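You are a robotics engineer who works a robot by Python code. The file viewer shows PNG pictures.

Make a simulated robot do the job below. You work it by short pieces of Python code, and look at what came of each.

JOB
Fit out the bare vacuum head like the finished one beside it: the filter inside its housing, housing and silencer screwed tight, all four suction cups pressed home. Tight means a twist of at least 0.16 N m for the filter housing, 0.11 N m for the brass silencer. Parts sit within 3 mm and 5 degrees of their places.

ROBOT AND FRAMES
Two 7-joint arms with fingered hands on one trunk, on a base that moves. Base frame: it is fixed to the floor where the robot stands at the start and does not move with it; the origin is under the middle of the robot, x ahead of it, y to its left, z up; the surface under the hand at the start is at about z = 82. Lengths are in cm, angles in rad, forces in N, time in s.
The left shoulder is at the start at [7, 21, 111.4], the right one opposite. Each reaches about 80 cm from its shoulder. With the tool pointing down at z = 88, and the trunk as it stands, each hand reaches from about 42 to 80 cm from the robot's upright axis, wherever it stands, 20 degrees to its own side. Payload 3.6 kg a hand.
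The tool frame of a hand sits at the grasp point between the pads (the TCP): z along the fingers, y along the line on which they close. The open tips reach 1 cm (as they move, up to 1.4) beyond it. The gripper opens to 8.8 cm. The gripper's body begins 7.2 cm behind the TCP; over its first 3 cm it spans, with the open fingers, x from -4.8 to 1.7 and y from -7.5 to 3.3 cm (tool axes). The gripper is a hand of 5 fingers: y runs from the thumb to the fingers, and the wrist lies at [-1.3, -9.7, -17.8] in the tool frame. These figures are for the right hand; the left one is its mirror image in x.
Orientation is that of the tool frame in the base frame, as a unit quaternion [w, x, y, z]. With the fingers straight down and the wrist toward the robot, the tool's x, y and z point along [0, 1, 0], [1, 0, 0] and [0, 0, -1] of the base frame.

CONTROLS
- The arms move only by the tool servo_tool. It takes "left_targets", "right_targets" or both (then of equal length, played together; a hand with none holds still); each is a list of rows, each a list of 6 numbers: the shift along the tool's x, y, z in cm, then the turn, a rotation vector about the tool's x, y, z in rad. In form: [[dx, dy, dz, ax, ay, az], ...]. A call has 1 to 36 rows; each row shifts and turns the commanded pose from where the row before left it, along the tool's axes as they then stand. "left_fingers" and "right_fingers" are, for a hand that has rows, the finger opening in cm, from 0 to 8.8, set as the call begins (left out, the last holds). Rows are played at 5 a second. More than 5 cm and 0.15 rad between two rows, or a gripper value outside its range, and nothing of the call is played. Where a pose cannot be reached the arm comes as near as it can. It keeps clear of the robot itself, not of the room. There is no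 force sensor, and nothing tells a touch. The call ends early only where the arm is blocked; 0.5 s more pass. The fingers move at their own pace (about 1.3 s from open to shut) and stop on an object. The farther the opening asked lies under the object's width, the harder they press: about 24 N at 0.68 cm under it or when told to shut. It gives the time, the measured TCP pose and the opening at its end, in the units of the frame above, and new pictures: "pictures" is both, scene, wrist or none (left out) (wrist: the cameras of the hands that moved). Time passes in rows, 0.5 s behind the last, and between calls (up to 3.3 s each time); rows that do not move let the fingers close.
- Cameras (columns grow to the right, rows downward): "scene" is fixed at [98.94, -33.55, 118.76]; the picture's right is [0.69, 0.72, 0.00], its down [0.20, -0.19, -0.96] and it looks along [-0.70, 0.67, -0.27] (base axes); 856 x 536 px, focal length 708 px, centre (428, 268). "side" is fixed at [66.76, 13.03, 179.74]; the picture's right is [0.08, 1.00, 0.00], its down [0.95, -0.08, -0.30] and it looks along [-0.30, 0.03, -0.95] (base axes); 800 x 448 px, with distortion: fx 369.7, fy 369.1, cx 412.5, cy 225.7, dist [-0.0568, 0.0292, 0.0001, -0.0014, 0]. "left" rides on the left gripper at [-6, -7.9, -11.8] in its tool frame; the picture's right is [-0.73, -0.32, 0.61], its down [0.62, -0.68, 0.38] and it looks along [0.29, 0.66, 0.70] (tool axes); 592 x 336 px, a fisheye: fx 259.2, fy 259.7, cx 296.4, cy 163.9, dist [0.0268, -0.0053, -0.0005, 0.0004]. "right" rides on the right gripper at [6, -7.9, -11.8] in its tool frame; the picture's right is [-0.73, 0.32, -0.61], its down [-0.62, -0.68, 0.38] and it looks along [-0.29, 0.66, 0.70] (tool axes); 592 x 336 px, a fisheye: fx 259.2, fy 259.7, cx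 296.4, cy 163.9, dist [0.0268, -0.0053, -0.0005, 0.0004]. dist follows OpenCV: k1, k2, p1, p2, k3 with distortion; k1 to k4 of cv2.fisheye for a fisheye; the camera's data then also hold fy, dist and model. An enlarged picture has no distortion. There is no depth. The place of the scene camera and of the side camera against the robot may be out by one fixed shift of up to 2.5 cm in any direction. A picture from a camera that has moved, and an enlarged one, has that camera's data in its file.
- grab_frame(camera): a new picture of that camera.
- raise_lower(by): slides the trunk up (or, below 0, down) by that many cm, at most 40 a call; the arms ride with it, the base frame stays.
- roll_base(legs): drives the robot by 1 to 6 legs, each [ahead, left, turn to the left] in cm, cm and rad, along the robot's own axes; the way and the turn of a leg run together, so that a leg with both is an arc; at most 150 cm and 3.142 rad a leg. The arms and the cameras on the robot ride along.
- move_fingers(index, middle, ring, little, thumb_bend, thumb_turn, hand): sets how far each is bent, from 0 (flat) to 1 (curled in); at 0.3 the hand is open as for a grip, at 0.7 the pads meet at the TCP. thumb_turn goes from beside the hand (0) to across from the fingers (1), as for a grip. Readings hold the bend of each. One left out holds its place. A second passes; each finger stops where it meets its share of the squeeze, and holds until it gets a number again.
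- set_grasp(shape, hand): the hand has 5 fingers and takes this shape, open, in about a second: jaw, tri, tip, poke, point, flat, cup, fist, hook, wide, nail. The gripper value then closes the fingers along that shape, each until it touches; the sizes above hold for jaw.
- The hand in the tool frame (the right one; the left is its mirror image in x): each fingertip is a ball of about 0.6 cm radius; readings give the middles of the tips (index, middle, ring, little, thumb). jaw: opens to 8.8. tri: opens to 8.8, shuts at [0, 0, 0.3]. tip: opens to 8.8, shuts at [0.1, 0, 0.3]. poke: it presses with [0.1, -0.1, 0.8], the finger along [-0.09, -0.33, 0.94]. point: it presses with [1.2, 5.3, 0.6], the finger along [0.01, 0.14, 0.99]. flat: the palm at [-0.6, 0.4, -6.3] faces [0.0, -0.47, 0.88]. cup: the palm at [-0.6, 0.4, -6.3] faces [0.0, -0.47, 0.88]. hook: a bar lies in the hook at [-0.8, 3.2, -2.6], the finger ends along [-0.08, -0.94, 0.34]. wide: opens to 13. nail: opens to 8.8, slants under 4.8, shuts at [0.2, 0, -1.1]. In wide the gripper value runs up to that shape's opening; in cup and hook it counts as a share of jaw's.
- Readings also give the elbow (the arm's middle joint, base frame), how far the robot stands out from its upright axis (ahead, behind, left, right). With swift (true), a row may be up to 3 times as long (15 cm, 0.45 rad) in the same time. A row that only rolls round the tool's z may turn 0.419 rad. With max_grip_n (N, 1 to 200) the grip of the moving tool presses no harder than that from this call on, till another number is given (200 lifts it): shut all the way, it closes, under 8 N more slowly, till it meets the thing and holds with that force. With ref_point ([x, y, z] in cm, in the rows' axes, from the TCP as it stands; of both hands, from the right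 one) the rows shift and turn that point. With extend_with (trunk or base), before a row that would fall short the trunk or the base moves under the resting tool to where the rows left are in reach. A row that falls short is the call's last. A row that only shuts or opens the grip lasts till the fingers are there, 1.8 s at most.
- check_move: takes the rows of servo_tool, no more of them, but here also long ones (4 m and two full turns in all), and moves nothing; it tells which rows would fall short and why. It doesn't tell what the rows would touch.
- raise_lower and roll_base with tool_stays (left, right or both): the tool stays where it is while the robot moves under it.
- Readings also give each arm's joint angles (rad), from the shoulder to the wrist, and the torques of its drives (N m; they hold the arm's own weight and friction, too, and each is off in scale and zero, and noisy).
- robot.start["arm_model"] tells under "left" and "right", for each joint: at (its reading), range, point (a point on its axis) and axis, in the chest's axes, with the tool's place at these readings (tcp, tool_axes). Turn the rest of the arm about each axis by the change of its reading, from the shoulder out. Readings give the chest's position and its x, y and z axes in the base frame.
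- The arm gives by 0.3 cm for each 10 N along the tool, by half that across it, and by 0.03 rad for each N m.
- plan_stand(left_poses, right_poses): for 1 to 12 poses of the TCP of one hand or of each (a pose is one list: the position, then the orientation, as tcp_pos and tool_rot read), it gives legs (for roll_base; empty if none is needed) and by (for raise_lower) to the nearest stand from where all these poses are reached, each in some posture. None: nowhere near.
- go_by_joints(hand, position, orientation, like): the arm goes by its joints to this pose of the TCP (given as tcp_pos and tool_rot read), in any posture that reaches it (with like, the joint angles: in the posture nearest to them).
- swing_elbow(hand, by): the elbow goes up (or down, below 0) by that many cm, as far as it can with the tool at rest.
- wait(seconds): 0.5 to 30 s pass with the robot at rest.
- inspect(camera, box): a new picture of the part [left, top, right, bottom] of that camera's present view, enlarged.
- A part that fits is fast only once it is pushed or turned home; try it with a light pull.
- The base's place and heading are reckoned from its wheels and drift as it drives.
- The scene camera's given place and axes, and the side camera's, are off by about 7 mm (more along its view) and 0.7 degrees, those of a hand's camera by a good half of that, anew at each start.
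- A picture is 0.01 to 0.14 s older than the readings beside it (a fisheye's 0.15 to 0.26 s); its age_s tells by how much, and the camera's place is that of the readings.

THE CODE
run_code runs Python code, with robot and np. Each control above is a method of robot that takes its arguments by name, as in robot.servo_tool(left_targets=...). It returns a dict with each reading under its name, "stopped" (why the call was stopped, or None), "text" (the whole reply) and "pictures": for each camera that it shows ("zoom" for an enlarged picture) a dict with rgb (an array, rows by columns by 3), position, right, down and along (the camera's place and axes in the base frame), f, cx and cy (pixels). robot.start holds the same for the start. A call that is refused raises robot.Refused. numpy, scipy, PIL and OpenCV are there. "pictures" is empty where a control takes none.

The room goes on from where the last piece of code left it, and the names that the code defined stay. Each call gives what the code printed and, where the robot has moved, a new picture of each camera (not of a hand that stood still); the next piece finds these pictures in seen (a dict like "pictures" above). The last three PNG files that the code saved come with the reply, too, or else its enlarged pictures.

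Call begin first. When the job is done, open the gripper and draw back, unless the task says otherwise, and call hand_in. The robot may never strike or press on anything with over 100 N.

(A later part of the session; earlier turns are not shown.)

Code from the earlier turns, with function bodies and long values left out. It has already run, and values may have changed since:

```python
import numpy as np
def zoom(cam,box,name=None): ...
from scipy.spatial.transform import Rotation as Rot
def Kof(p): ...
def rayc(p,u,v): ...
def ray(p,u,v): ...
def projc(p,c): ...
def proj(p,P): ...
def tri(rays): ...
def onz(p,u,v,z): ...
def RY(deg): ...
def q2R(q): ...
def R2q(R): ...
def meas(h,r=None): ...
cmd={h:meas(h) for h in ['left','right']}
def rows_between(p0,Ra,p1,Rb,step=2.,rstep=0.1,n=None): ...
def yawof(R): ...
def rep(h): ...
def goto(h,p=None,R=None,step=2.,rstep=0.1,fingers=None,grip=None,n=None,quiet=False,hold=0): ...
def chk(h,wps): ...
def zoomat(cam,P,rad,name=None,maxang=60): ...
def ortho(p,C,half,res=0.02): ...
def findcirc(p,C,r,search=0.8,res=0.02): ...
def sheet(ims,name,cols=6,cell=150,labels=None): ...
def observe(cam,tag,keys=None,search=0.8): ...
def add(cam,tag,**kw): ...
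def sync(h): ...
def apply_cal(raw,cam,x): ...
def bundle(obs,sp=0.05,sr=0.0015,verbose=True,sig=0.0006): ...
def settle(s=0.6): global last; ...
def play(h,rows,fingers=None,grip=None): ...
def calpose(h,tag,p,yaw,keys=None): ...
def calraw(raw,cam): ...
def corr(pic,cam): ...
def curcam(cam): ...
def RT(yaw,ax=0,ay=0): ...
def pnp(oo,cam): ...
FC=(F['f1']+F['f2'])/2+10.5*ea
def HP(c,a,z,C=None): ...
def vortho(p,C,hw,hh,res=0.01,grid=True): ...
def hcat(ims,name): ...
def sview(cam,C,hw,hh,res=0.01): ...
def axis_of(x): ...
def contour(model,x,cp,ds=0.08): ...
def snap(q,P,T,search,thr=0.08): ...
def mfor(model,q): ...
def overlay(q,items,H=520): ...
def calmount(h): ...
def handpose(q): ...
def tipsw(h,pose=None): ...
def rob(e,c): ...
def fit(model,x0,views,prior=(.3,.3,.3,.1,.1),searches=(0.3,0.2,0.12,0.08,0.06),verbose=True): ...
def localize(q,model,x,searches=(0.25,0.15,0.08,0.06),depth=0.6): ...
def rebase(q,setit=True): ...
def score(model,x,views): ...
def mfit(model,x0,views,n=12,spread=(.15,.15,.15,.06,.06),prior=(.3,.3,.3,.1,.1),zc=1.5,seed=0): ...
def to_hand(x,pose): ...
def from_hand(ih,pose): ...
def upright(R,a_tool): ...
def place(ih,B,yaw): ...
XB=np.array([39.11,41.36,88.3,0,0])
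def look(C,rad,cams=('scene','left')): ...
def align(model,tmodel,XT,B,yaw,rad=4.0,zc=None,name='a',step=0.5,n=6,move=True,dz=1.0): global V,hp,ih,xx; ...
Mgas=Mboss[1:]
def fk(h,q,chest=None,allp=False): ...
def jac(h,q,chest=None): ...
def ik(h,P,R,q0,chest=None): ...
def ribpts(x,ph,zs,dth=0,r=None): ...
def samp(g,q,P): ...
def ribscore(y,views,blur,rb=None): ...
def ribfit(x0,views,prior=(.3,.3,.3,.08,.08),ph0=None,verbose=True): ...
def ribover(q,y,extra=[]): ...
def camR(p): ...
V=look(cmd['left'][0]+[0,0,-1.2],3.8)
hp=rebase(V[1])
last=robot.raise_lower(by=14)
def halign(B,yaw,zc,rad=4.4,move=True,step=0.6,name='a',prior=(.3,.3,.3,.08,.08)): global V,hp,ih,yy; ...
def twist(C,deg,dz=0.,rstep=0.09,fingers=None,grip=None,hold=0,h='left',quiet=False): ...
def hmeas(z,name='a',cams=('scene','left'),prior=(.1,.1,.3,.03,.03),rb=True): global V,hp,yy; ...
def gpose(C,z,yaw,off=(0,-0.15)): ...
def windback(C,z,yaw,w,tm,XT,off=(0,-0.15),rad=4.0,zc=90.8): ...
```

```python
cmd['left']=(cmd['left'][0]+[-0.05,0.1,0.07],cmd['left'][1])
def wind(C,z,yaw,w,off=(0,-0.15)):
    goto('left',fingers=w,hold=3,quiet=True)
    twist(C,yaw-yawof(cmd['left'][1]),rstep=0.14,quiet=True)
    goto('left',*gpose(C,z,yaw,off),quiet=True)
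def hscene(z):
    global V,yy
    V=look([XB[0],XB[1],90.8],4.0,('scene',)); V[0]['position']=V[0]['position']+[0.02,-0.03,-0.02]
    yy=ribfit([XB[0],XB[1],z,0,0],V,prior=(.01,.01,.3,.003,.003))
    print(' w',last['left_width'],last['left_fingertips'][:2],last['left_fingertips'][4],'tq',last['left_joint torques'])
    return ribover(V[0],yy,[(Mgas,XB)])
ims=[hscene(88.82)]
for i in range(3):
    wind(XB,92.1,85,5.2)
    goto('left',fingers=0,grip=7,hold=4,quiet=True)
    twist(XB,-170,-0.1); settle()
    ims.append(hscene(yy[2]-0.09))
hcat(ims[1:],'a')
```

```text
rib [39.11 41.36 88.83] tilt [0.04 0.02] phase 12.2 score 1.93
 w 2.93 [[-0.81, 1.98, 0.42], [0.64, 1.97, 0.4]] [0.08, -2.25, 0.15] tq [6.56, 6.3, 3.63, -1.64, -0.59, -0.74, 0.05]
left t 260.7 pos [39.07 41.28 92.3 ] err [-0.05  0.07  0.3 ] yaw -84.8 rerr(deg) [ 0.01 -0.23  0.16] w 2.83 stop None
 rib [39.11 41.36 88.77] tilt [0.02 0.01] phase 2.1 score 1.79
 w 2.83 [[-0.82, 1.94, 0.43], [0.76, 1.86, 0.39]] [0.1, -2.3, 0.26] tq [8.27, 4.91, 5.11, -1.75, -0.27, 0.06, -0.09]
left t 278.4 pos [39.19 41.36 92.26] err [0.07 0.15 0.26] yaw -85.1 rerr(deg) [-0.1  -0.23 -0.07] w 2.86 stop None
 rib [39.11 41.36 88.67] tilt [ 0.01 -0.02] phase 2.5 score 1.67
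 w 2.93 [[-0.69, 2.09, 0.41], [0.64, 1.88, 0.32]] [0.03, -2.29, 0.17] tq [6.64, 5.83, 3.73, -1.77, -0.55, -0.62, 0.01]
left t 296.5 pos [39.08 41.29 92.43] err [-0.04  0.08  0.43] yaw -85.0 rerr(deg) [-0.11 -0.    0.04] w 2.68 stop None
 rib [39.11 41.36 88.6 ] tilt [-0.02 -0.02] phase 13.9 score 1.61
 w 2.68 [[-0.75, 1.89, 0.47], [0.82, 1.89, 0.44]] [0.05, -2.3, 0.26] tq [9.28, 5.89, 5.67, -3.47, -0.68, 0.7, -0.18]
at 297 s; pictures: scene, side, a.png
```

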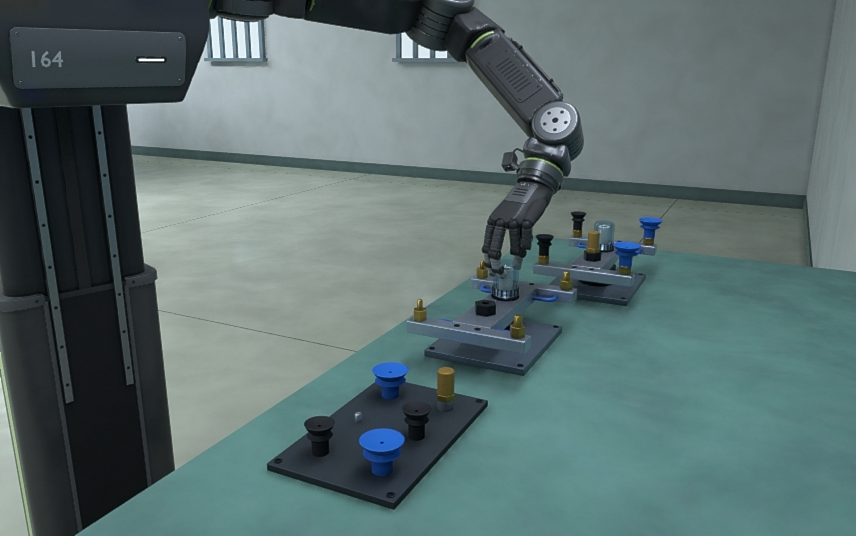

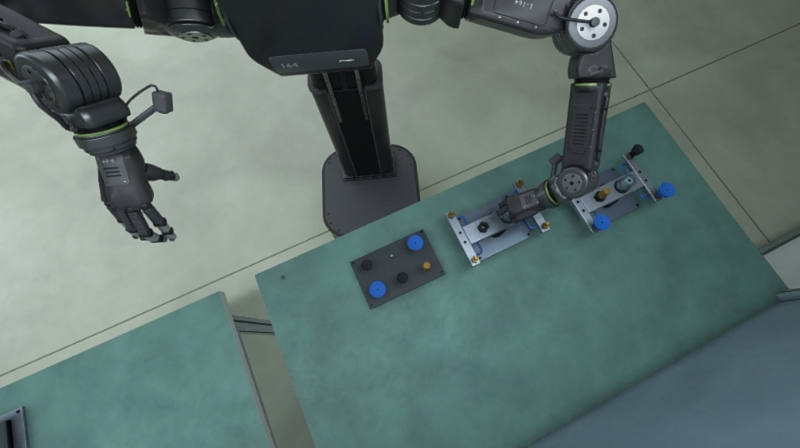

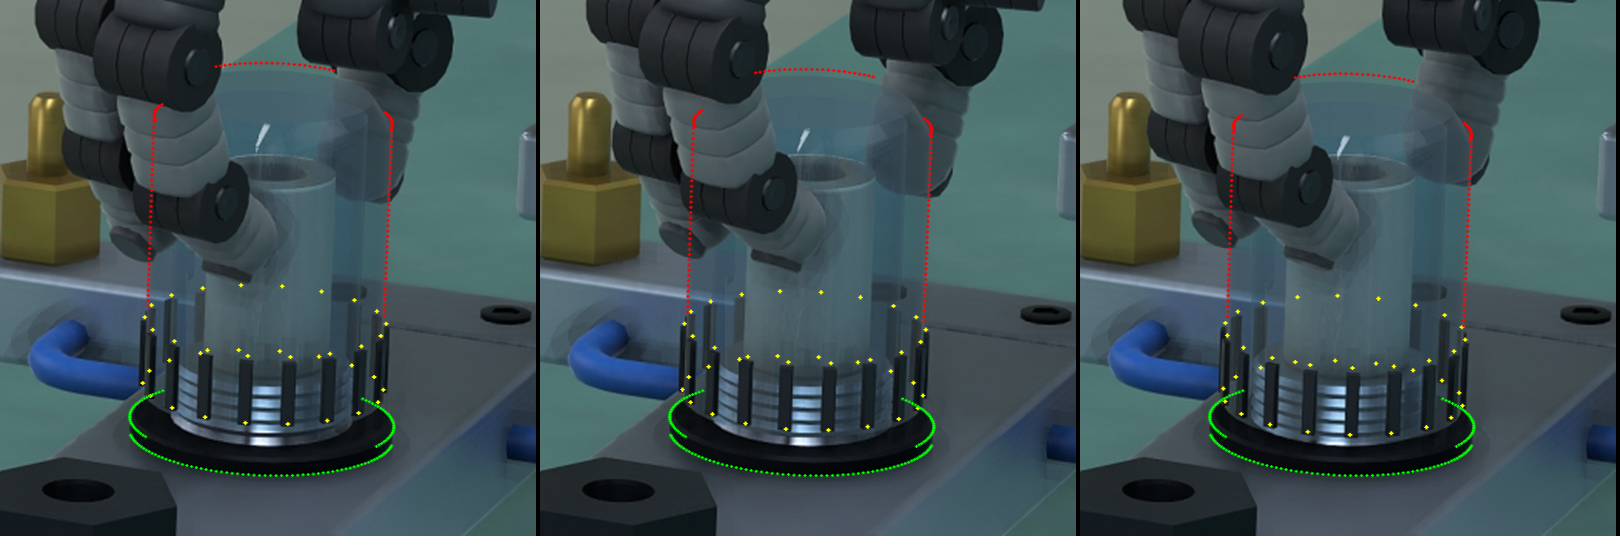

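```python
XBf=np.r_[HP(0,3,88.3,FC),0,0]
q=zoomat('scene',XBf[:3]+[0,0,2.5],4.0); localize(q,Mgas,XBf); yf=ribfit(XBf,[q],prior=(.01,.01,.3,.003,.003)); hcat([ribover(q,yf,[(Mgas,XBf)])],'a')
goto('left',fingers=5.2,hold=3); settle()
print(last['left_joint torques'])
def handcheck(tm=None,XT=None,zc=90.8,rad=4.0):
    tm=tm or Mgas; XT=XB if XT is None else XT
    q=zoomat('left',[XT[0],XT[1],zc],rad); localize(q,tm,XT); hp=rebase(q,False); return hp[0]-cmd['left'][0],(hp[1]*cmd['left'][1].inv()).as_rotvec()
E=[handcheck()]
for a in [57,57,56]:
    twist(XB,a,rstep=0.14); settle(); E.append(handcheck()); print(last['left_joint torques'],last['chest position'])
for a in [-57,-57,-56]:
    twist(XB,a); settle(); E.append(handcheck()); print(last['left_joint torques'],last['chest position'])
```

```text
loc scene [ 0.03  0.01 -0.03] 51/129
 rib [33.54 74.42 88.33] tilt [0.01 0.07] phase 10.5 score 1.35
left t 299.1 pos [39.19 41.69 92.47] err [0.07 0.48 0.47] yaw -84.8 rerr(deg) [-0.    0.11  0.16] w 5.15 stop None
[7.94, 2.83, 5.03, 0.05, 0.41, -0.15, -0.02]
 loc left [-0.    0.07  0.06] 114/129
 seen [39.26 41.77 92.47] seen-cmd [0.14 0.56 0.47] [0.11 0.04 0.38]
left t 301.9 pos [39.27 41.71 92.51] err [0.03 0.42 0.51] yaw -27.9 rerr(deg) [-0.31  0.08  0.1 ] w 5.15 stop None
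 loc left [-0.07 -0.04  0.  ] 111/129
 seen [39.22 41.74 92.48] seen-cmd [-0.02  0.45  0.48] [-0.25  0.16  0.12]
[5.25, 3.25, 5.22, 0.7, 0.15, 0.44, -0.05] [0.21, 0.15, 130.46]
left t 304.6 pos [39.3  41.86 92.37] err [0.06 0.43 0.37] yaw 29.2 rerr(deg) [-0.31 -0.08  0.17] w 5.15 stop None
 loc left [-0.   -0.05  0.01] 105/129
 seen [39.32 41.77 92.39] seen-cmd [0.08 0.34 0.39] [-0.35 -0.07  0.16]
[5.72, 3.76, 4.89, 1.56, -0.31, -0.03, -0.02] [0.23, 0.13, 130.46]
left t 307.1 pos [39.06 41.85 92.29] err [-0.06  0.34  0.29] yaw 85.3 rerr(deg) [-0.35 -0.1   0.3 ] w 5.15 stop None
 loc left [-0.06 -0.11 -0.03] 93/129
 seen [39.37 41.79 92.37] seen-cmd [0.25 0.28 0.37] [-0.27  0.06  0.14]
[9.12, 0.08, 4.61, 0.99, -0.24, -0.32, -0.03] [0.28, 0.1, 130.63]
left t 310.4 pos [39.25 41.81 92.38] err [0.01 0.38 0.38] yaw 28.4 rerr(deg) [-0.1   0.06  0.41] w 5.15 stop None
 loc left [ 0.01 -0.02  0.08] 108/129
 seen [39.31 41.85 92.35] seen-cmd [0.06 0.42 0.35] [-0.17  0.11  0.44]
[5.4, 0.81, 4.94, 1.45, -0.32, -0.05, 0.03] [0.24, 0.12, 130.01]
left t 314.0 pos [39.25 41.75 92.4 ] err [0.01 0.46 0.4 ] yaw -29.1 rerr(deg) [ 0.04  0.16 -0.07] w 5.15 stop None
 loc left [-0.03 -0.05  0.04] 110/129
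 seen [39.36 41.78 92.41] seen-cmd [0.12 0.49 0.41] [0.03 0.19 0.14]
[5.2, 2.64, 5.3, 0.81, 0.09, 0.42, -0.01] [0.25, 0.13, 130.01]
left t 317.2 pos [39.22 41.7  92.43] err [0.1  0.49 0.43] yaw -84.8 rerr(deg) [-0.34 -0.13  0.16] w 5.15 stop None
 loc left [-0.06 -0.04  0.03] 115/129
 seen [39.27 41.8  92.42] seen-cmd [0.15 0.59 0.42] [-0.17 -0.1   0.12]
[7.81, 2.98, 5.2, 0.21, 0.42, -0.09, -0.02] [0.21, 0.01, 129.96]
at 318 s; pictures: scene, left, side, a.png
```

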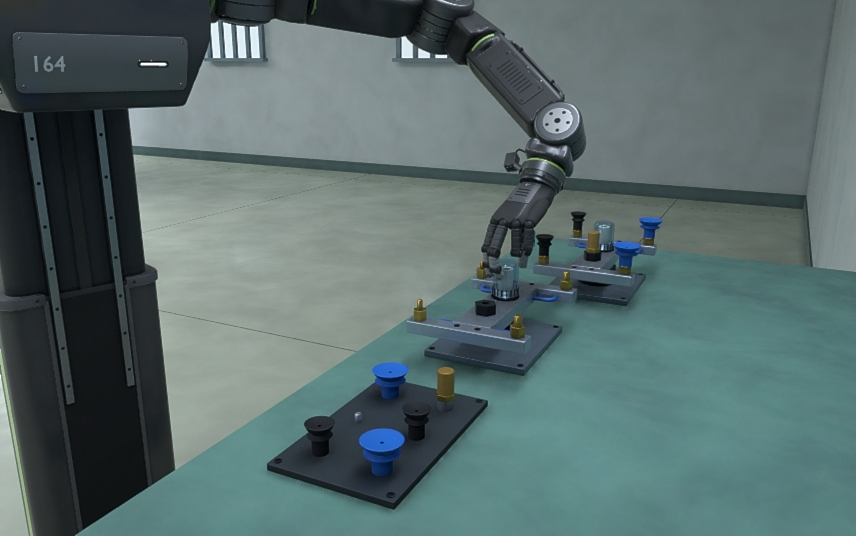

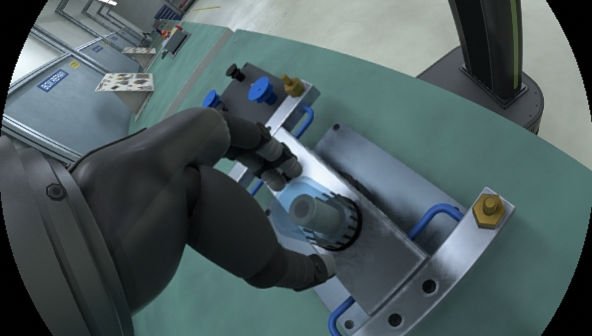

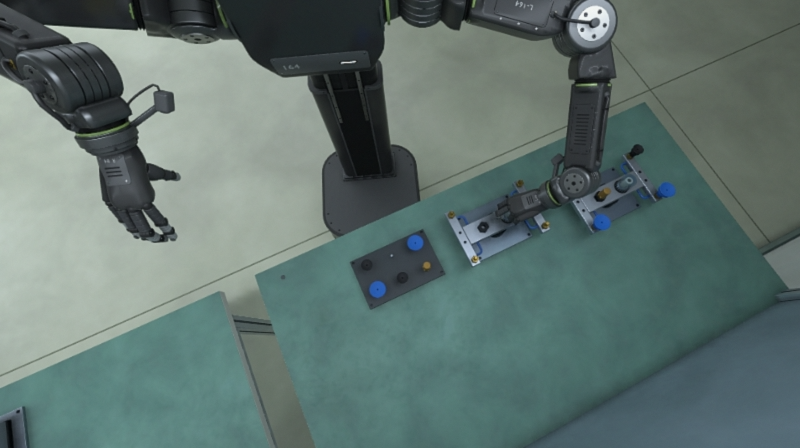

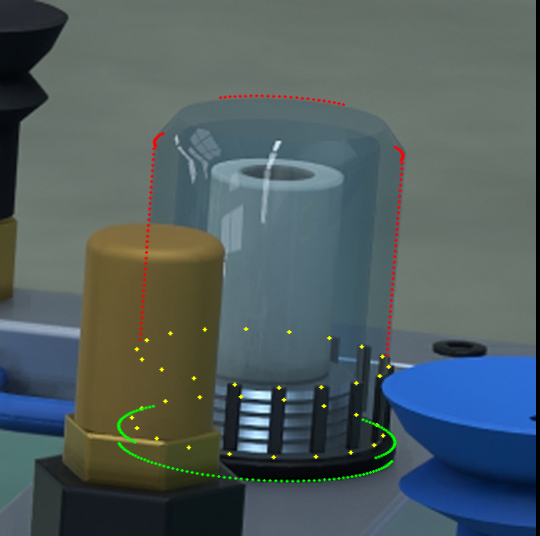

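```python
def shiftcmd(E):
    d=np.mean([e[0] for e in E],0); r=np.mean([e[1] for e in E],0)
    cmd['left']=(cmd['left'][0]+d,Rot.from_rotvec(r)*cmd['left'][1]); print(' shift',d,np.degrees(r))
shiftcmd(E)
def tq(n=6):
    global last
    T=[]
    for i in range(n): last=robot.wait(seconds=0.5); T.append(last['left_joint torques'])
    return np.mean(T,0)
def wrench(dt,C):
    q=np.array(last['left_joint angles']); P,R,ax,pp=fk('left',q,None,True); C=np.array(C)+(P-meas('left')[0])
    J=np.hstack([np.cross(ax,(C-pp)/100),ax]); s=np.array([.15,.2,.1,.06,.02,.02,.02])
    A=J/s[:,None]; w=np.linalg.lstsq(A,dt/s,rcond=None)[0]; sd=np.sqrt(np.diag(np.linalg.inv(A.T@A)))
    print(' hand exerts F',w[:3],'M',np.round(w[3:],3).tolist(),'sdMz %.3f'%sd[5]); return w
def rewind(C,z,yaw,w,tm,XT,off=(0,-0.15),zc=90.8,rad=4.0,loadcheck=False):
    if loadcheck: t1=tq()
    goto('left',fingers=w,hold=3,quiet=True); settle()
    if loadcheck: wrench(t1-tq(),[C[0],C[1],z])
    e1=handcheck(tm,XT,zc,rad)
    twist(C,yaw-yawof(cmd['left'][1]),rstep=0.14,quiet=True); settle()
    shiftcmd([e1,handcheck(tm,XT,zc,rad)])
    goto('left',*gpose(C,z,yaw,off),quiet=True)
ims=[]
wind(XB,91.9,85,5.2)
for i in range(2):
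    goto('left',fingers=0,grip=7,hold=4,quiet=True)
    twist(XB,-170,-0.09); settle()
    ims.append(hscene(yy[2]-0.09))
    rewind(XB,91.8,85,5.2,Mgas,XB,loadcheck=True)
ims.append(hscene(yy[2]))
hcat(ims,'a')
```

```text
shift [0.11 0.45 0.41] [-0.15  0.06  0.22]
left t 333.5 pos [39.18 41.34 91.92] err [0.06 0.13 0.11] yaw -84.7 rerr(deg) [-0.11 -0.    0.27] w 2.93 stop None
 rib [39.11 41.36 88.52] tilt [0.01 0.05] phase 9.8 score 1.56
 w 2.93 [[-0.73, 1.98, 0.35], [0.61, 1.84, 0.24]] [0.04, -2.42, 0.11] tq [7.03, 3.81, 4.64, -0.4, 0.1, -0.23, -0.02]
 hand exerts F [-1.52  2.01  0.37] M [-0.001, -0.053, 0.011] sdMz 0.065
 loc left [-0.02  0.04  0.02] 100/129
 seen [39.12 41.41 91.9 ] seen-cmd [-0.01  0.2   0.09] [-0.11 -0.05  0.19]
 loc left [-0.03 -0.14 -0.  ] 95/129
 seen [39.2  41.46 91.84] seen-cmd [ 0.07 -0.05  0.03] [-0.05 -0.07  0.32]
 shift [0.03 0.08 0.06] [-0.08 -0.06  0.25]
left t 358.5 pos [39.19 41.34 91.77] err [0.07 0.13 0.06] yaw -84.8 rerr(deg) [ 0.12 -0.11  0.16] w 2.67 stop None
 rib [39.11 41.36 88.43] tilt [-0.03 -0.01] phase 8.0 score 1.56
 w 2.79 [[-0.75, 2.06, 0.46], [0.79, 1.83, 0.43]] [-0.04, -2.28, 0.26] tq [7.33, 4.29, 4.11, 0.36, 0.11, -0.84, -0.06]
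 hand exerts F [-3.45  0.85  1.19] M [-0.041, 0.02, -0.209] sdMz 0.065
 loc left [-0.    0.03  0.05] 100/129
 seen [39.16 41.45 91.84] seen-cmd [0.04 0.23 0.13] [-0.    0.1  -0.05]
 loc left [ 0.06 -0.05  0.04] 91/129
 seen [39.12 41.44 91.74] seen-cmd [-0.   -0.07  0.03] [-0.13 -0.    0.02]
 shift [0.02 0.08 0.08] [-0.07  0.05 -0.01]
 rib [39.11 41.36 88.33] tilt [-0.05 -0.01] phase 7.9 score 1.65
 w 5.35 [[-0.76, 3.16, 0.45], [0.74, 3.22, 0.31]] [-0.03, -3.28, 0.3] tq [9.47, -0.88, 4.57, 0.97, -0.15, -0.46, -0.01]
at 374 s; pictures: scene, left, side, a.png
```

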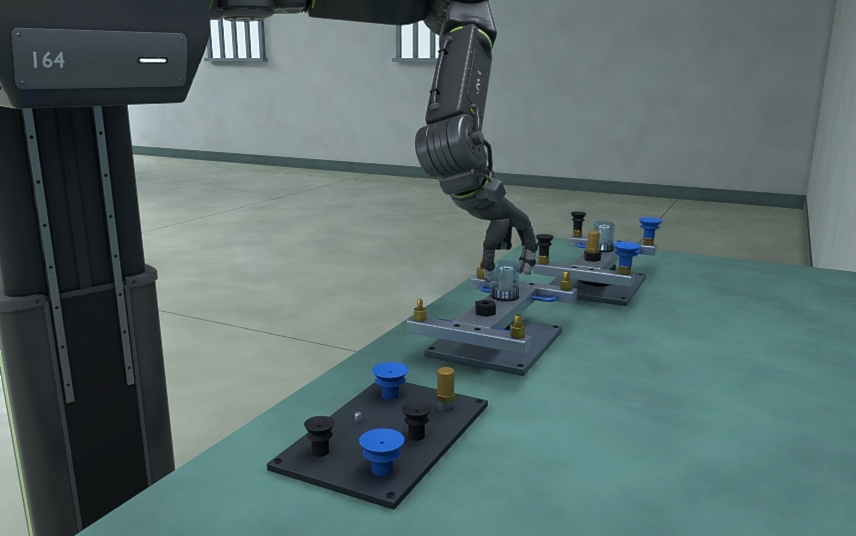

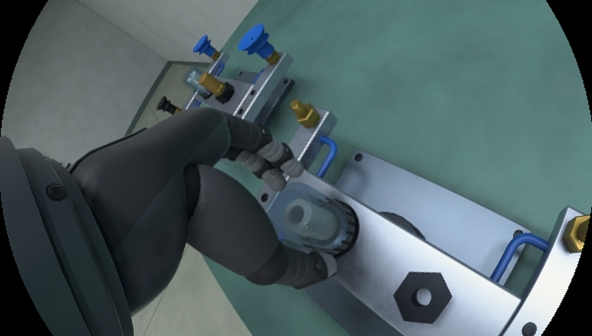

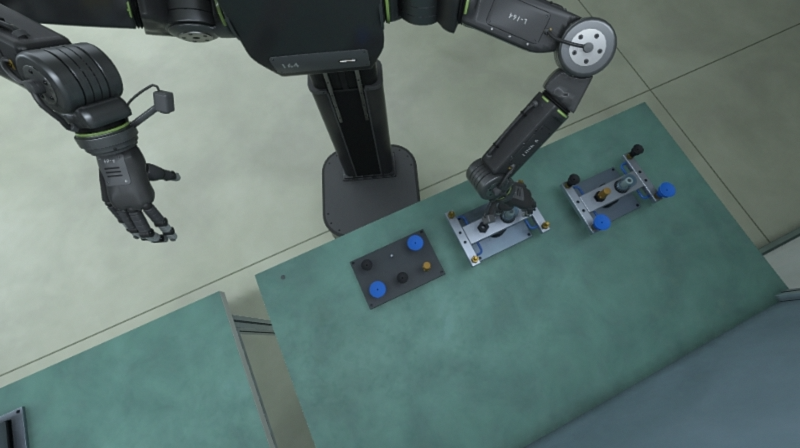

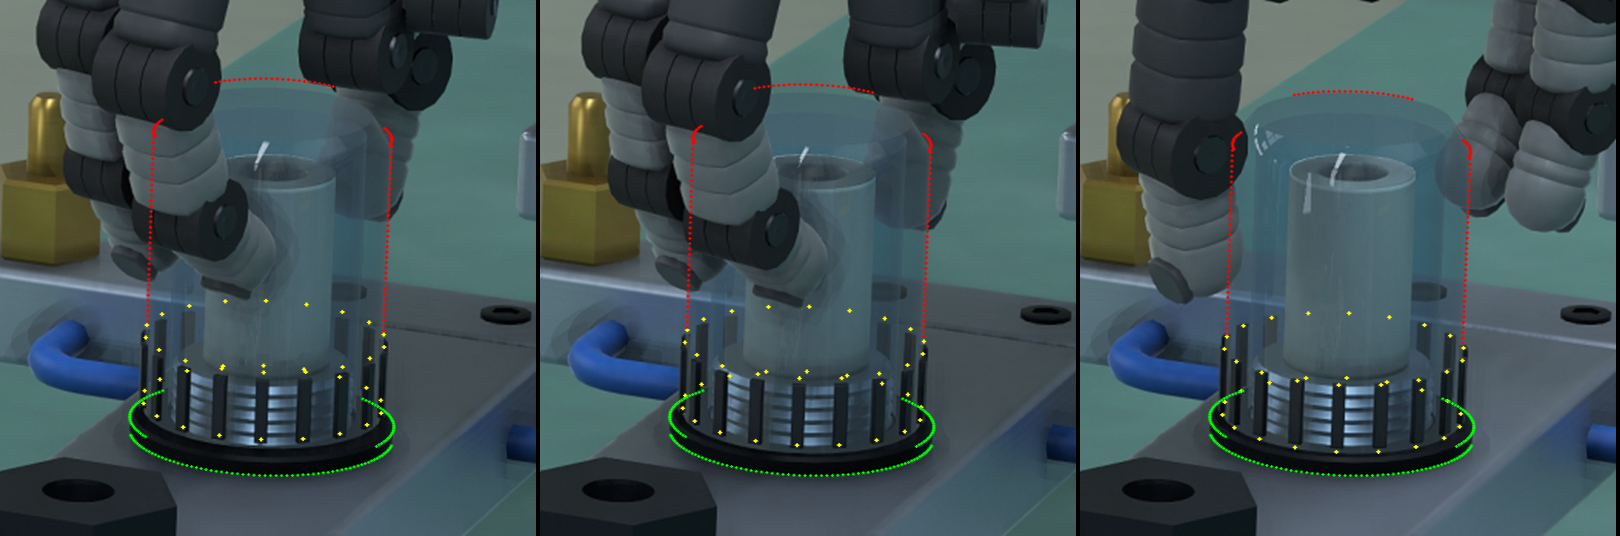

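```python
def hphase():
    q=zoomat('scene',[XB[0],XB[1],89.5],2.6); q['position']=q['position']+[0.02,-0.03,-0.02]
    phs=np.radians(np.arange(0,20,0.25)); S=[ribscore(np.r_[XB[0],XB[1],88.35,0,0,p],[q],0.04) for p in phs]
    return np.degrees(phs[int(np.argmax(S))])
twist(XB,-15,rstep=0.14,quiet=True)
print('phase',hphase())
goto('left',fingers=0,grip=11,hold=4,quiet=True); settle(); print('closed',hphase(),last['left_width'])
for i in range(5):
    twist(XB,-7,0,rstep=0.04,quiet=True); t1=tq(3); print(i,'phase',hphase(),t1,last['left_width'],last['left_fingertips'][:2],last['left_fingertips'][4])
t1=tq(8)
goto('left',fingers=5.2,hold=3,quiet=True); settle()
wrench(t1-tq(8),[XB[0],XB[1],91.5]); print('phase',hphase())
```

```text
phase 8.0
closed 8.0 2.76
0 phase 8.0 [ 8.95 -0.98  5.55  0.96 -0.84 -0.1  -0.02] 2.64 [[-0.82, 1.85, 0.41], [0.84, 1.74, 0.25]] [-0.11, -2.27, 0.27]
1 phase 7.0 [ 8.13 -0.44  5.54  1.4  -0.84  0.02 -0.15] 2.67 [[-0.82, 1.85, 0.41], [0.84, 1.74, 0.25]] [-0.13, -2.29, 0.27]
2 phase 1.0 [ 8.08  0.59  5.72  1.05 -1.   -0.06 -0.19] 2.68 [[-0.78, 1.84, 0.36], [0.84, 1.74, 0.25]] [-0.13, -2.29, 0.27]
3 phase 1.25 [ 5.22  2.54  3.52  0.71 -0.27 -0.72 -0.34] 2.68 [[-0.64, 1.81, 0.41], [0.84, 1.74, 0.25]] [-0.29, -2.32, 0.22]
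4 phase 1.25 [ 5.18  2.65  3.97  0.82 -0.44 -0.69 -0.37] 2.72 [[-0.64, 1.81, 0.41], [0.84, 1.74, 0.25]] [-0.52, -2.35, 0.24]
 hand exerts F [-3.52  3.26  2.19] M [-0.071, -0.07, -0.367] sdMz 0.067
phase 1.25
at 402 s; pictures: scene, left, side, 623_zoom.png, 628_zoom.png, 647_zoom.png
```

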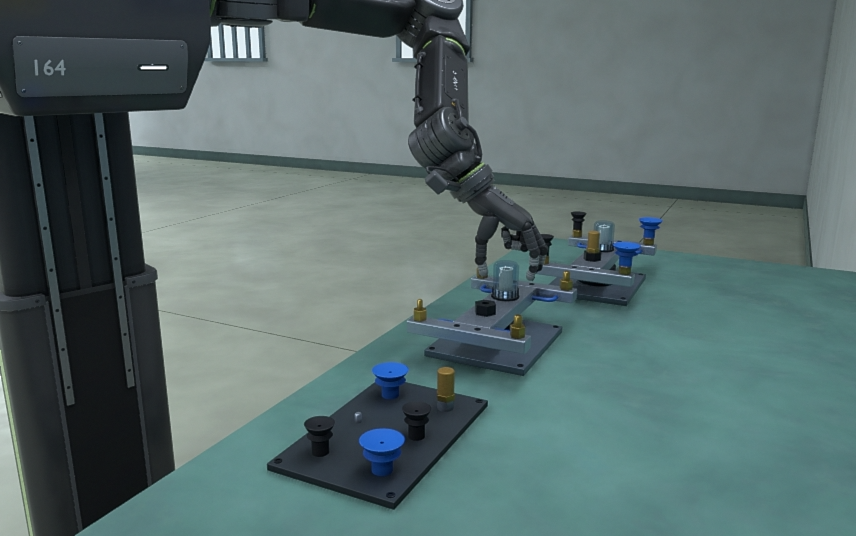

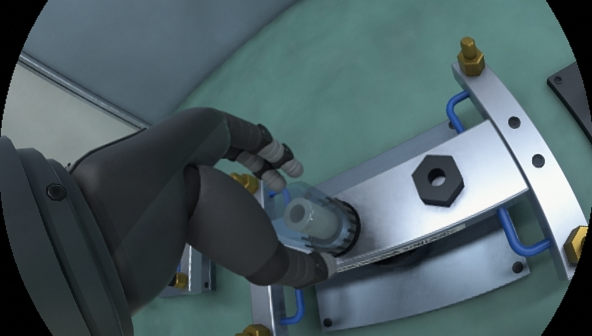

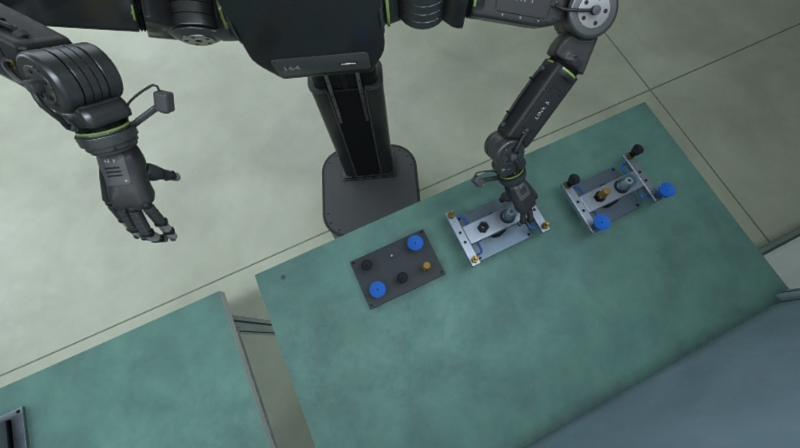

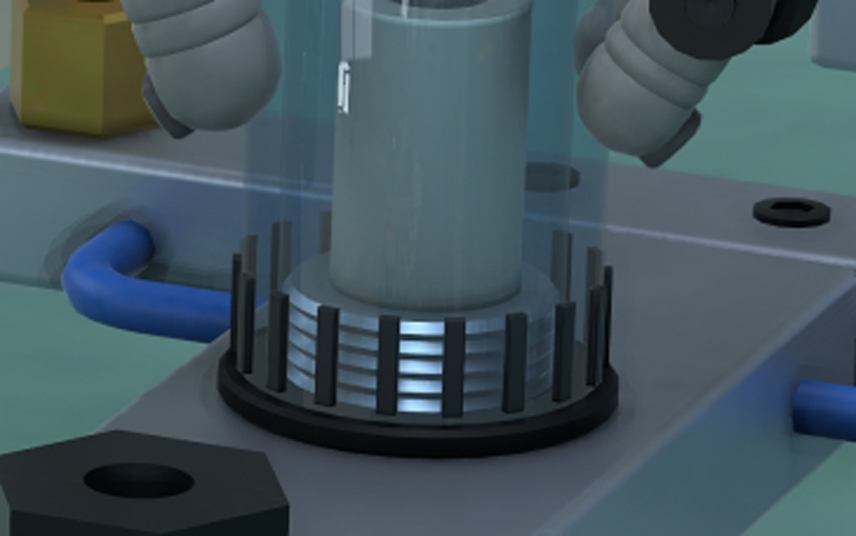

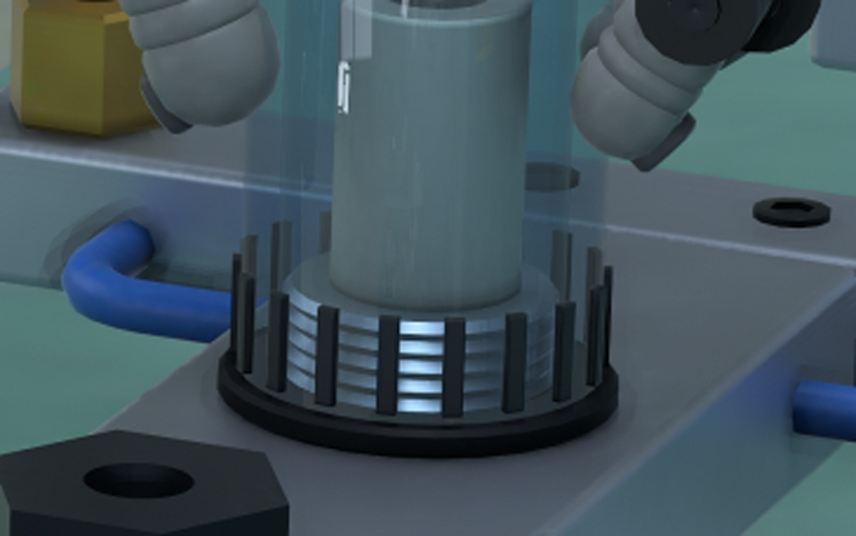

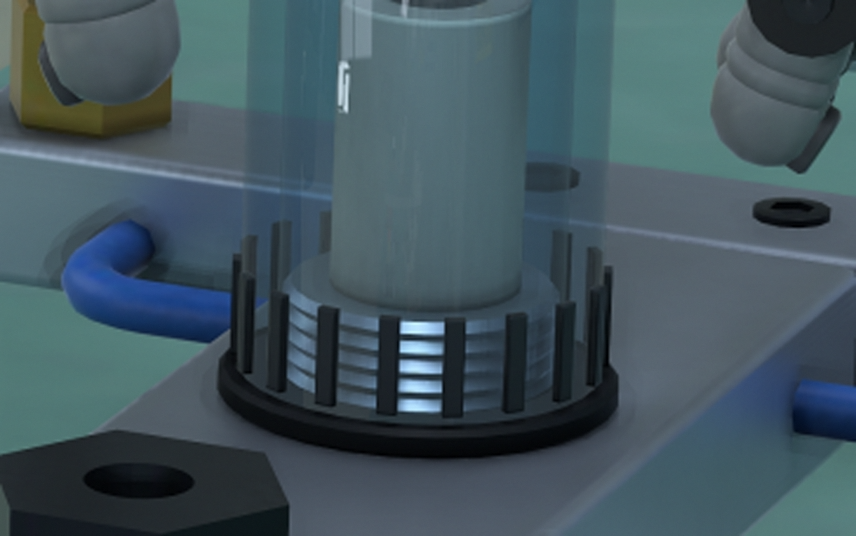

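```python
shiftcmd([handcheck()])
goto('left',*gpose(XB,91.7,25),quiet=True)
goto('left',fingers=0,grip=12,hold=4,quiet=True); settle(); print('closed',hphase(),last['left_width'])
for i in range(4):
    twist(XB,-8,0,rstep=0.04,quiet=True); t1=tq(3); print(i,'phase',hphase(),t1,last['left_width'],last['left_fingertips'][:2],last['left_fingertips'][4])
t1=tq(8)
goto('left',fingers=5.2,hold=3,quiet=True); settle()
wrench(t1-tq(8),[XB[0],XB[1],91.5]); print('phase',hphase())
hmeas(88.33,rb=True)
```

```text
loc left [-0.07 -0.1  -0.01] 95/129
 seen [39.12 41.44 91.81] seen-cmd [-0.11 -0.    0.01] [ 0.32 -0.23  0.12]
 shift [-0.11 -0.    0.01] [ 0.32 -0.23  0.12]
closed 1.25 2.69
0 phase 1.25 [ 5.65  0.48  5.37  2.49 -0.43  0.46 -0.12] 2.66 [[-0.83, 1.69, 0.38], [0.82, 1.63, 0.31]] [-0.07, -2.33, 0.22]
1 phase 1.0 [ 5.25  2.04  5.24  0.94 -0.53 -0.02 -0.33] 2.61 [[-0.83, 1.69, 0.38], [0.76, 1.84, 0.39]] [-0.18, -2.48, 0.23]
2 phase 1.25 [ 5.07 -0.56  5.21  2.97 -0.    1.11 -0.07] 2.66 [[-0.86, 1.78, 0.32], [0.71, 1.52, 0.37]] [0.14, -2.51, 0.16]
3 phase 1.25 [ 3.92 -1.16  4.26  4.84  0.29  1.49 -0.03] 2.8 [[-0.68, 1.77, 0.26], [0.88, 1.47, 0.26]] [-0.08, -2.4, 0.24]
 hand exerts F [-1.17 -4.43 -0.12] M [-0.092, 0.018, -0.399] sdMz 0.066
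phase 1.25
 loc scene [ 0.02 -0.03 -0.02] 71/129
 loc left [-0.05 -0.12 -0.01] 93/129
 seen [39.26 41.38 91.7 ] seen-cmd [-0.    0.04  0.  ] [-0.16  0.22 -0.11]
 rib [39.11 41.37 88.34] tilt [ 0.51 -0.2 ] phase 0.6 score 2.85
 w 5.17 [[-0.82, 3.21, 0.25], [0.78, 3.2, 0.32]] [-0.01, -3.28, 0.24] tq [4.98, 1.67, 5.15, 1.33, -0.06, 0.35, 0.01]
at 428 s; pictures: scene, left, side, a.png
```

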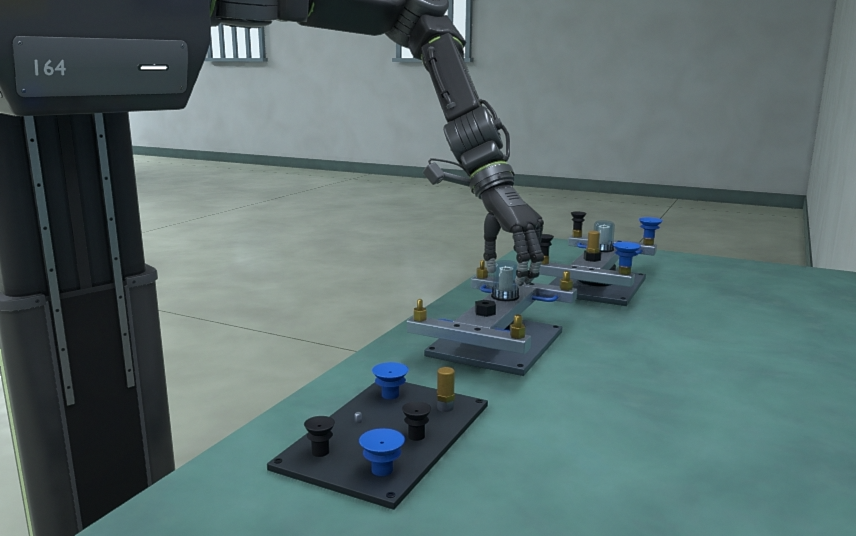

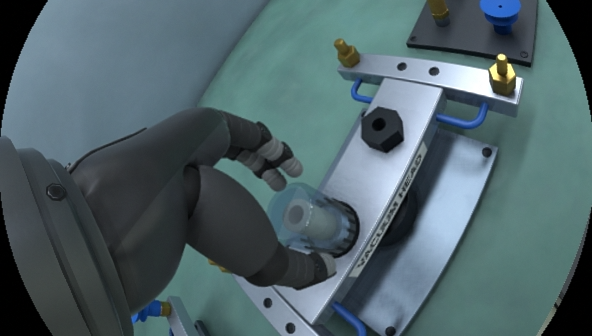

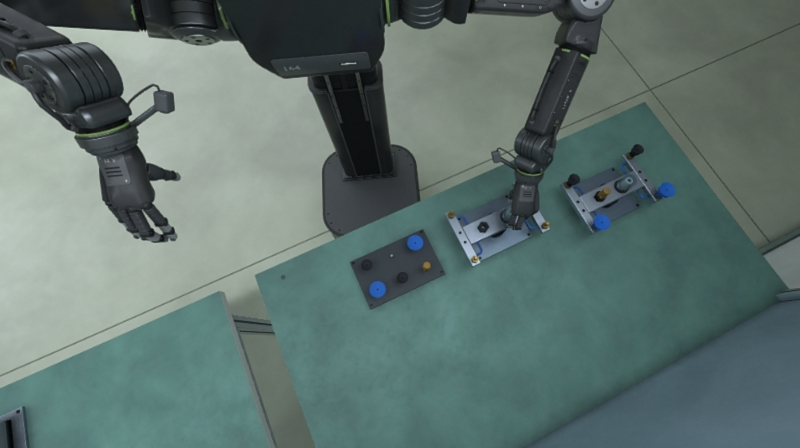

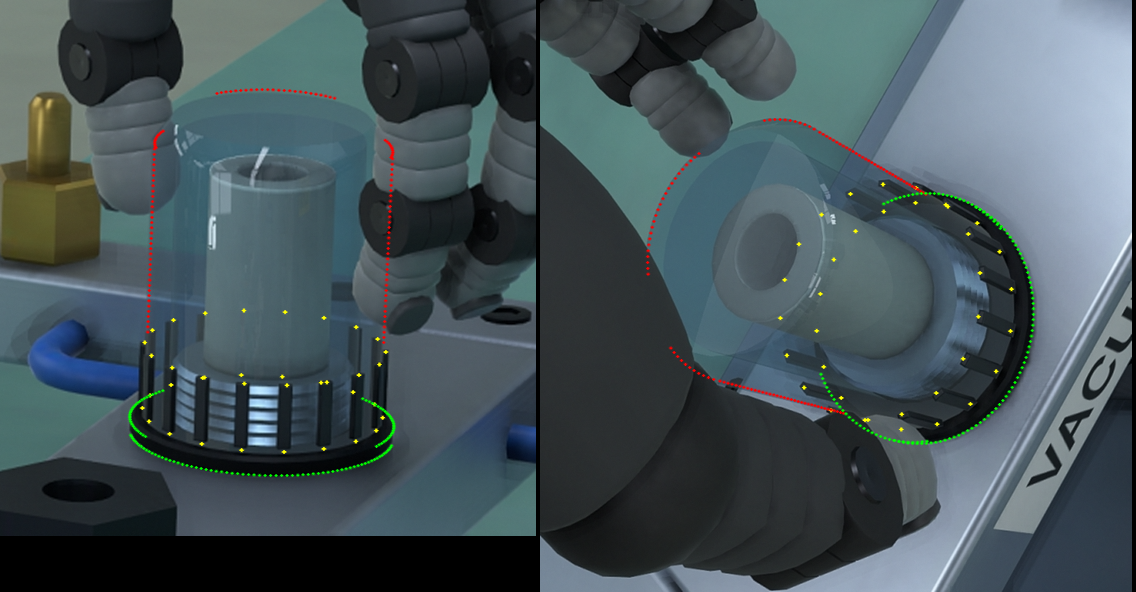

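```python
goto('left',cmd['left'][0]+[0,0,7],step=1.5,quiet=True)
Ms=[('s',0.8,3.1,0.95),('r',3.3,0.87,(120,240))]
xs=np.array([49.95,18.72,84.1,0,0])
goto('left',[49.95,18.72,97],RY(5),step=2,fingers=3.5,quiet=True)
goto('left',[49.95,18.72,90.5],RY(5),step=1.5); settle()
V=look(xs[:3]+[0,0,1.3],3.2)
xs1=fit(Ms,xs,V,prior=(.3,.3,.3,.03,.03)); hcat([overlay(q,[(Ms,xs1)]) for q in V],'a')
XP=np.r_[HP(0,-4.5,89.5),0,0]
Mport=[('r',0,0.5,'all')]
V=look(XP[:3],2.2,('scene','side')); xp=fit(Mport,XP,V,prior=(.3,.3,.3,.001,.001)); print(XP)
hcat([overlay(q,[(Mport,xp)]) for q in V],'b')
```

```text
left t 434.4 pos [50.05 18.65 90.38] err [ 0.1  -0.07 -0.12] yaw 4.8 rerr(deg) [-0.32 -0.01 -0.22] w 3.53 stop None
 fit [50.05 18.62 84.22] tilt [-0.17 -0.09] ['69/78', '73/78']
 fit [41.67 34.3  89.5 ] tilt [ 0. -0.] ['17/39', '28/39']
[41.67 34.31 89.5   0.    0.  ]
at 435 s; pictures: scene, left, side, a.png, b.png
```

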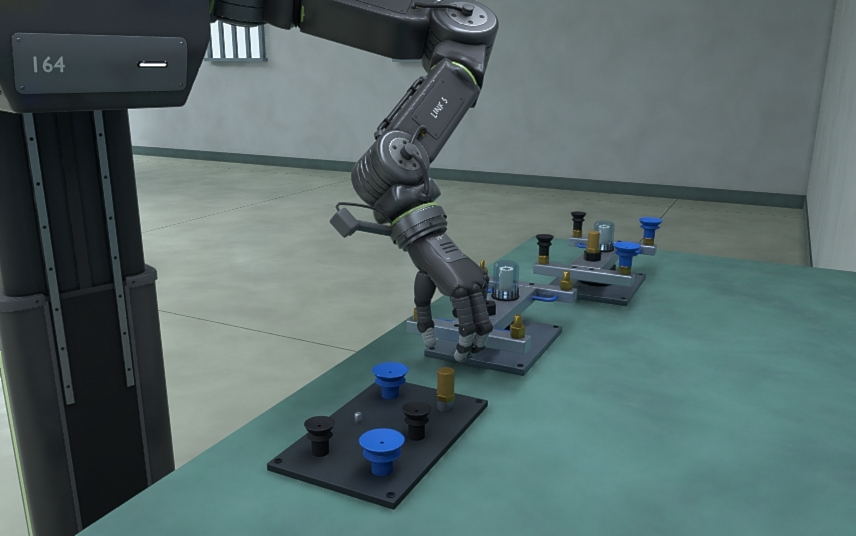

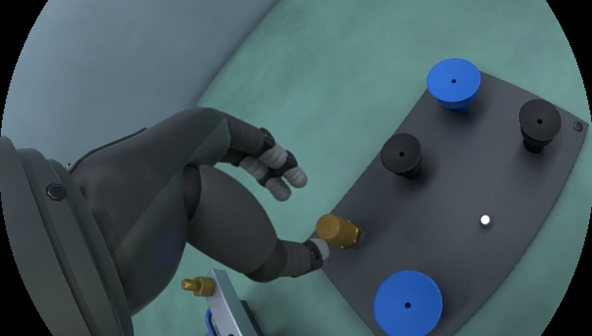

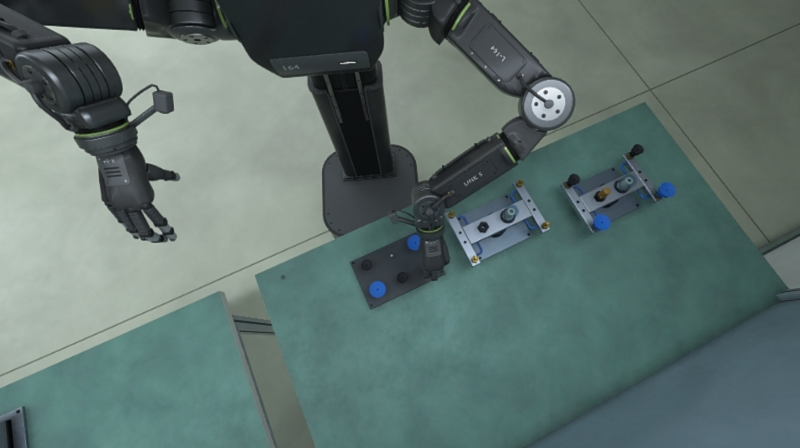

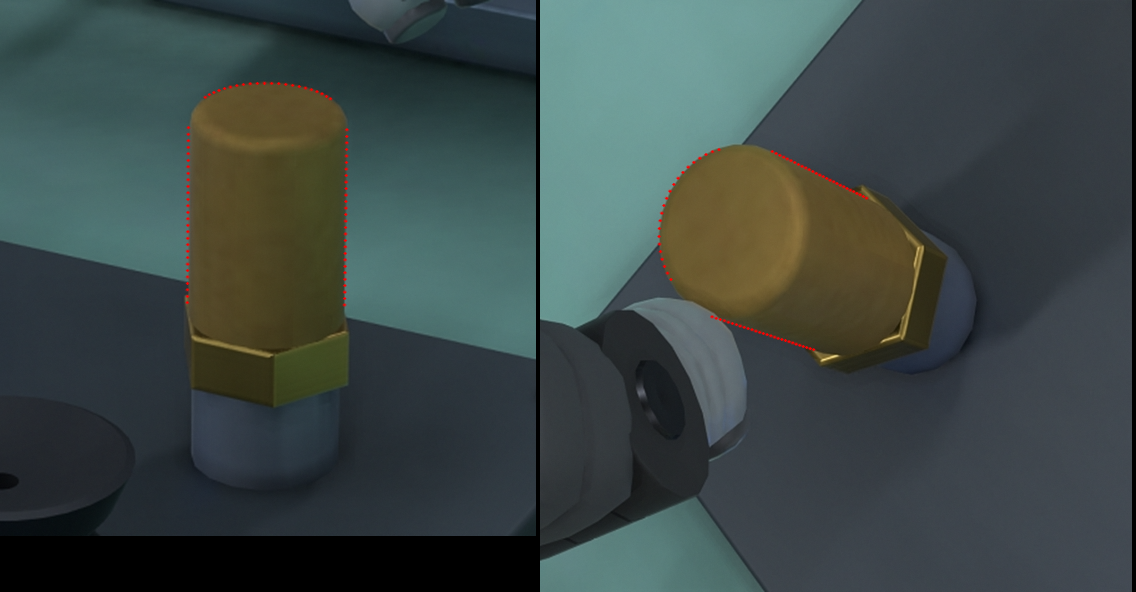

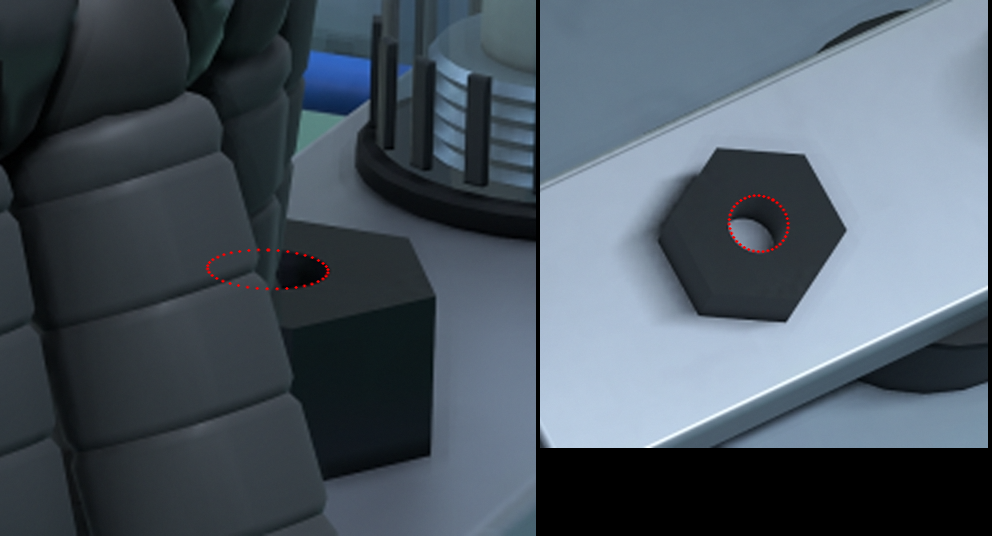

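```python
_contour=contour
def contour(model,x,cp,ds=0.08):
    base=[e for e in model if e[0]!='h']; P=[];T=[]
    if base: p,t=_contour(base,x,cp,ds); P.append(p);T.append(t)
    a=axis_of(x); B=np.array(x[:3]); u1=np.array([1.,0,0])-a[0]*a; u1/=np.linalg.norm(u1); u2=np.cross(a,u1)
    for e in model:
        if e[0]!='h': continue
        _,z0,z1,R,ph,mode=e; th=ph+np.arange(7)*np.pi/3; C=R*(np.outer(np.cos(th),u1)+np.outer(np.sin(th),u2))
        ref=np.array(cp)-B if len(e)<7 else None
        vis=[((C[i]+C[i+1])/2)@(np.array(cp)-HEXREF.get('B',B)-(C[i]+C[i+1])/2)>0 for i in range(6)]
        def seg(p,q,n): s=np.linspace(.12,.88,n)[:,None]; P.append(p+(q-p)*s); T.append(np.tile((q-p)/np.linalg.norm(q-p),(n,1)))
        n=max(4,int(R/ds))
        for i in range(6):
            if vis[i]:
                seg(B+z0*a+C[i],B+z0*a+C[i+1],n)
                if 'f' in mode: seg(B+z1*a+C[i],B+z1*a+C[i+1],n)
            elif 'b' in mode: seg(B+z1*a+C[i],B+z1*a+C[i+1],n)
            if vis[i]!=vis[i-1] or (vis[i] and 'v' in mode): seg(B+z0*a+C[i],B+z1*a+C[i],max(3,int((z1-z0)/ds)))
    return np.vstack(P),np.vstack(T)
HEXREF={}
qd=V[1]; best=max((score([('h',-1.4,0,R,np.radians(ph),'b')],XP,[qd]),R,ph) for R in np.arange(1.4,1.6,0.025) for ph in range(0,60,1)); print(best)
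Mport=[('r',0,0.5,'all'),('h',-1.4,0,best[1],np.radians(best[2]),'b')]
a1=overlay(qd,[(Mport,XP)])
Ms=[('s',0.8,3.1,0.94),('r',3.3,0.87,(120,240))]
xs=np.array([49.97,18.70,84.15,0,0])
V=look(xs[:3]+[0,0,1.6],3.2); localize(V[1],Ms,xs); rebase(V[1])
goto('left',*gpose(xs,86.7,5,(0,0)),step=0.7); settle()
V=look(xs[:3]+[0,0,1.6],3.2); localize(V[1],Ms,xs); hp=rebase(V[1]); print(to_hand(xs,hp))
hcat([a1]+[overlay(q,[(Ms,xs)]) for q in V],'a')
```

```text
(np.float64(119.91395131754447), np.float64(1.4999999999999996), 20)
 loc left [-0.05  0.12 -0.1 ] 66/78
 seen [50.02 18.7  90.34] seen-cmd [ 0.07 -0.02 -0.16] [-0.19 -0.08 -0.33]
left t 436.6 pos [49.95 18.76 86.69] err [-0.02  0.06 -0.01] yaw 5.3 rerr(deg) [-0.25  0.07  0.27] w 3.53 stop None
 loc left [ 0.1  -0.13 -0.04] 74/78
 seen [50.   18.79 86.64] seen-cmd [ 0.03  0.09 -0.06] [-0.14  0.06  0.3 ]
(array([-0.08, -0.03,  2.49]), array([-0., -0., -1.]))
at 437 s; pictures: scene, left, side, a.png
```

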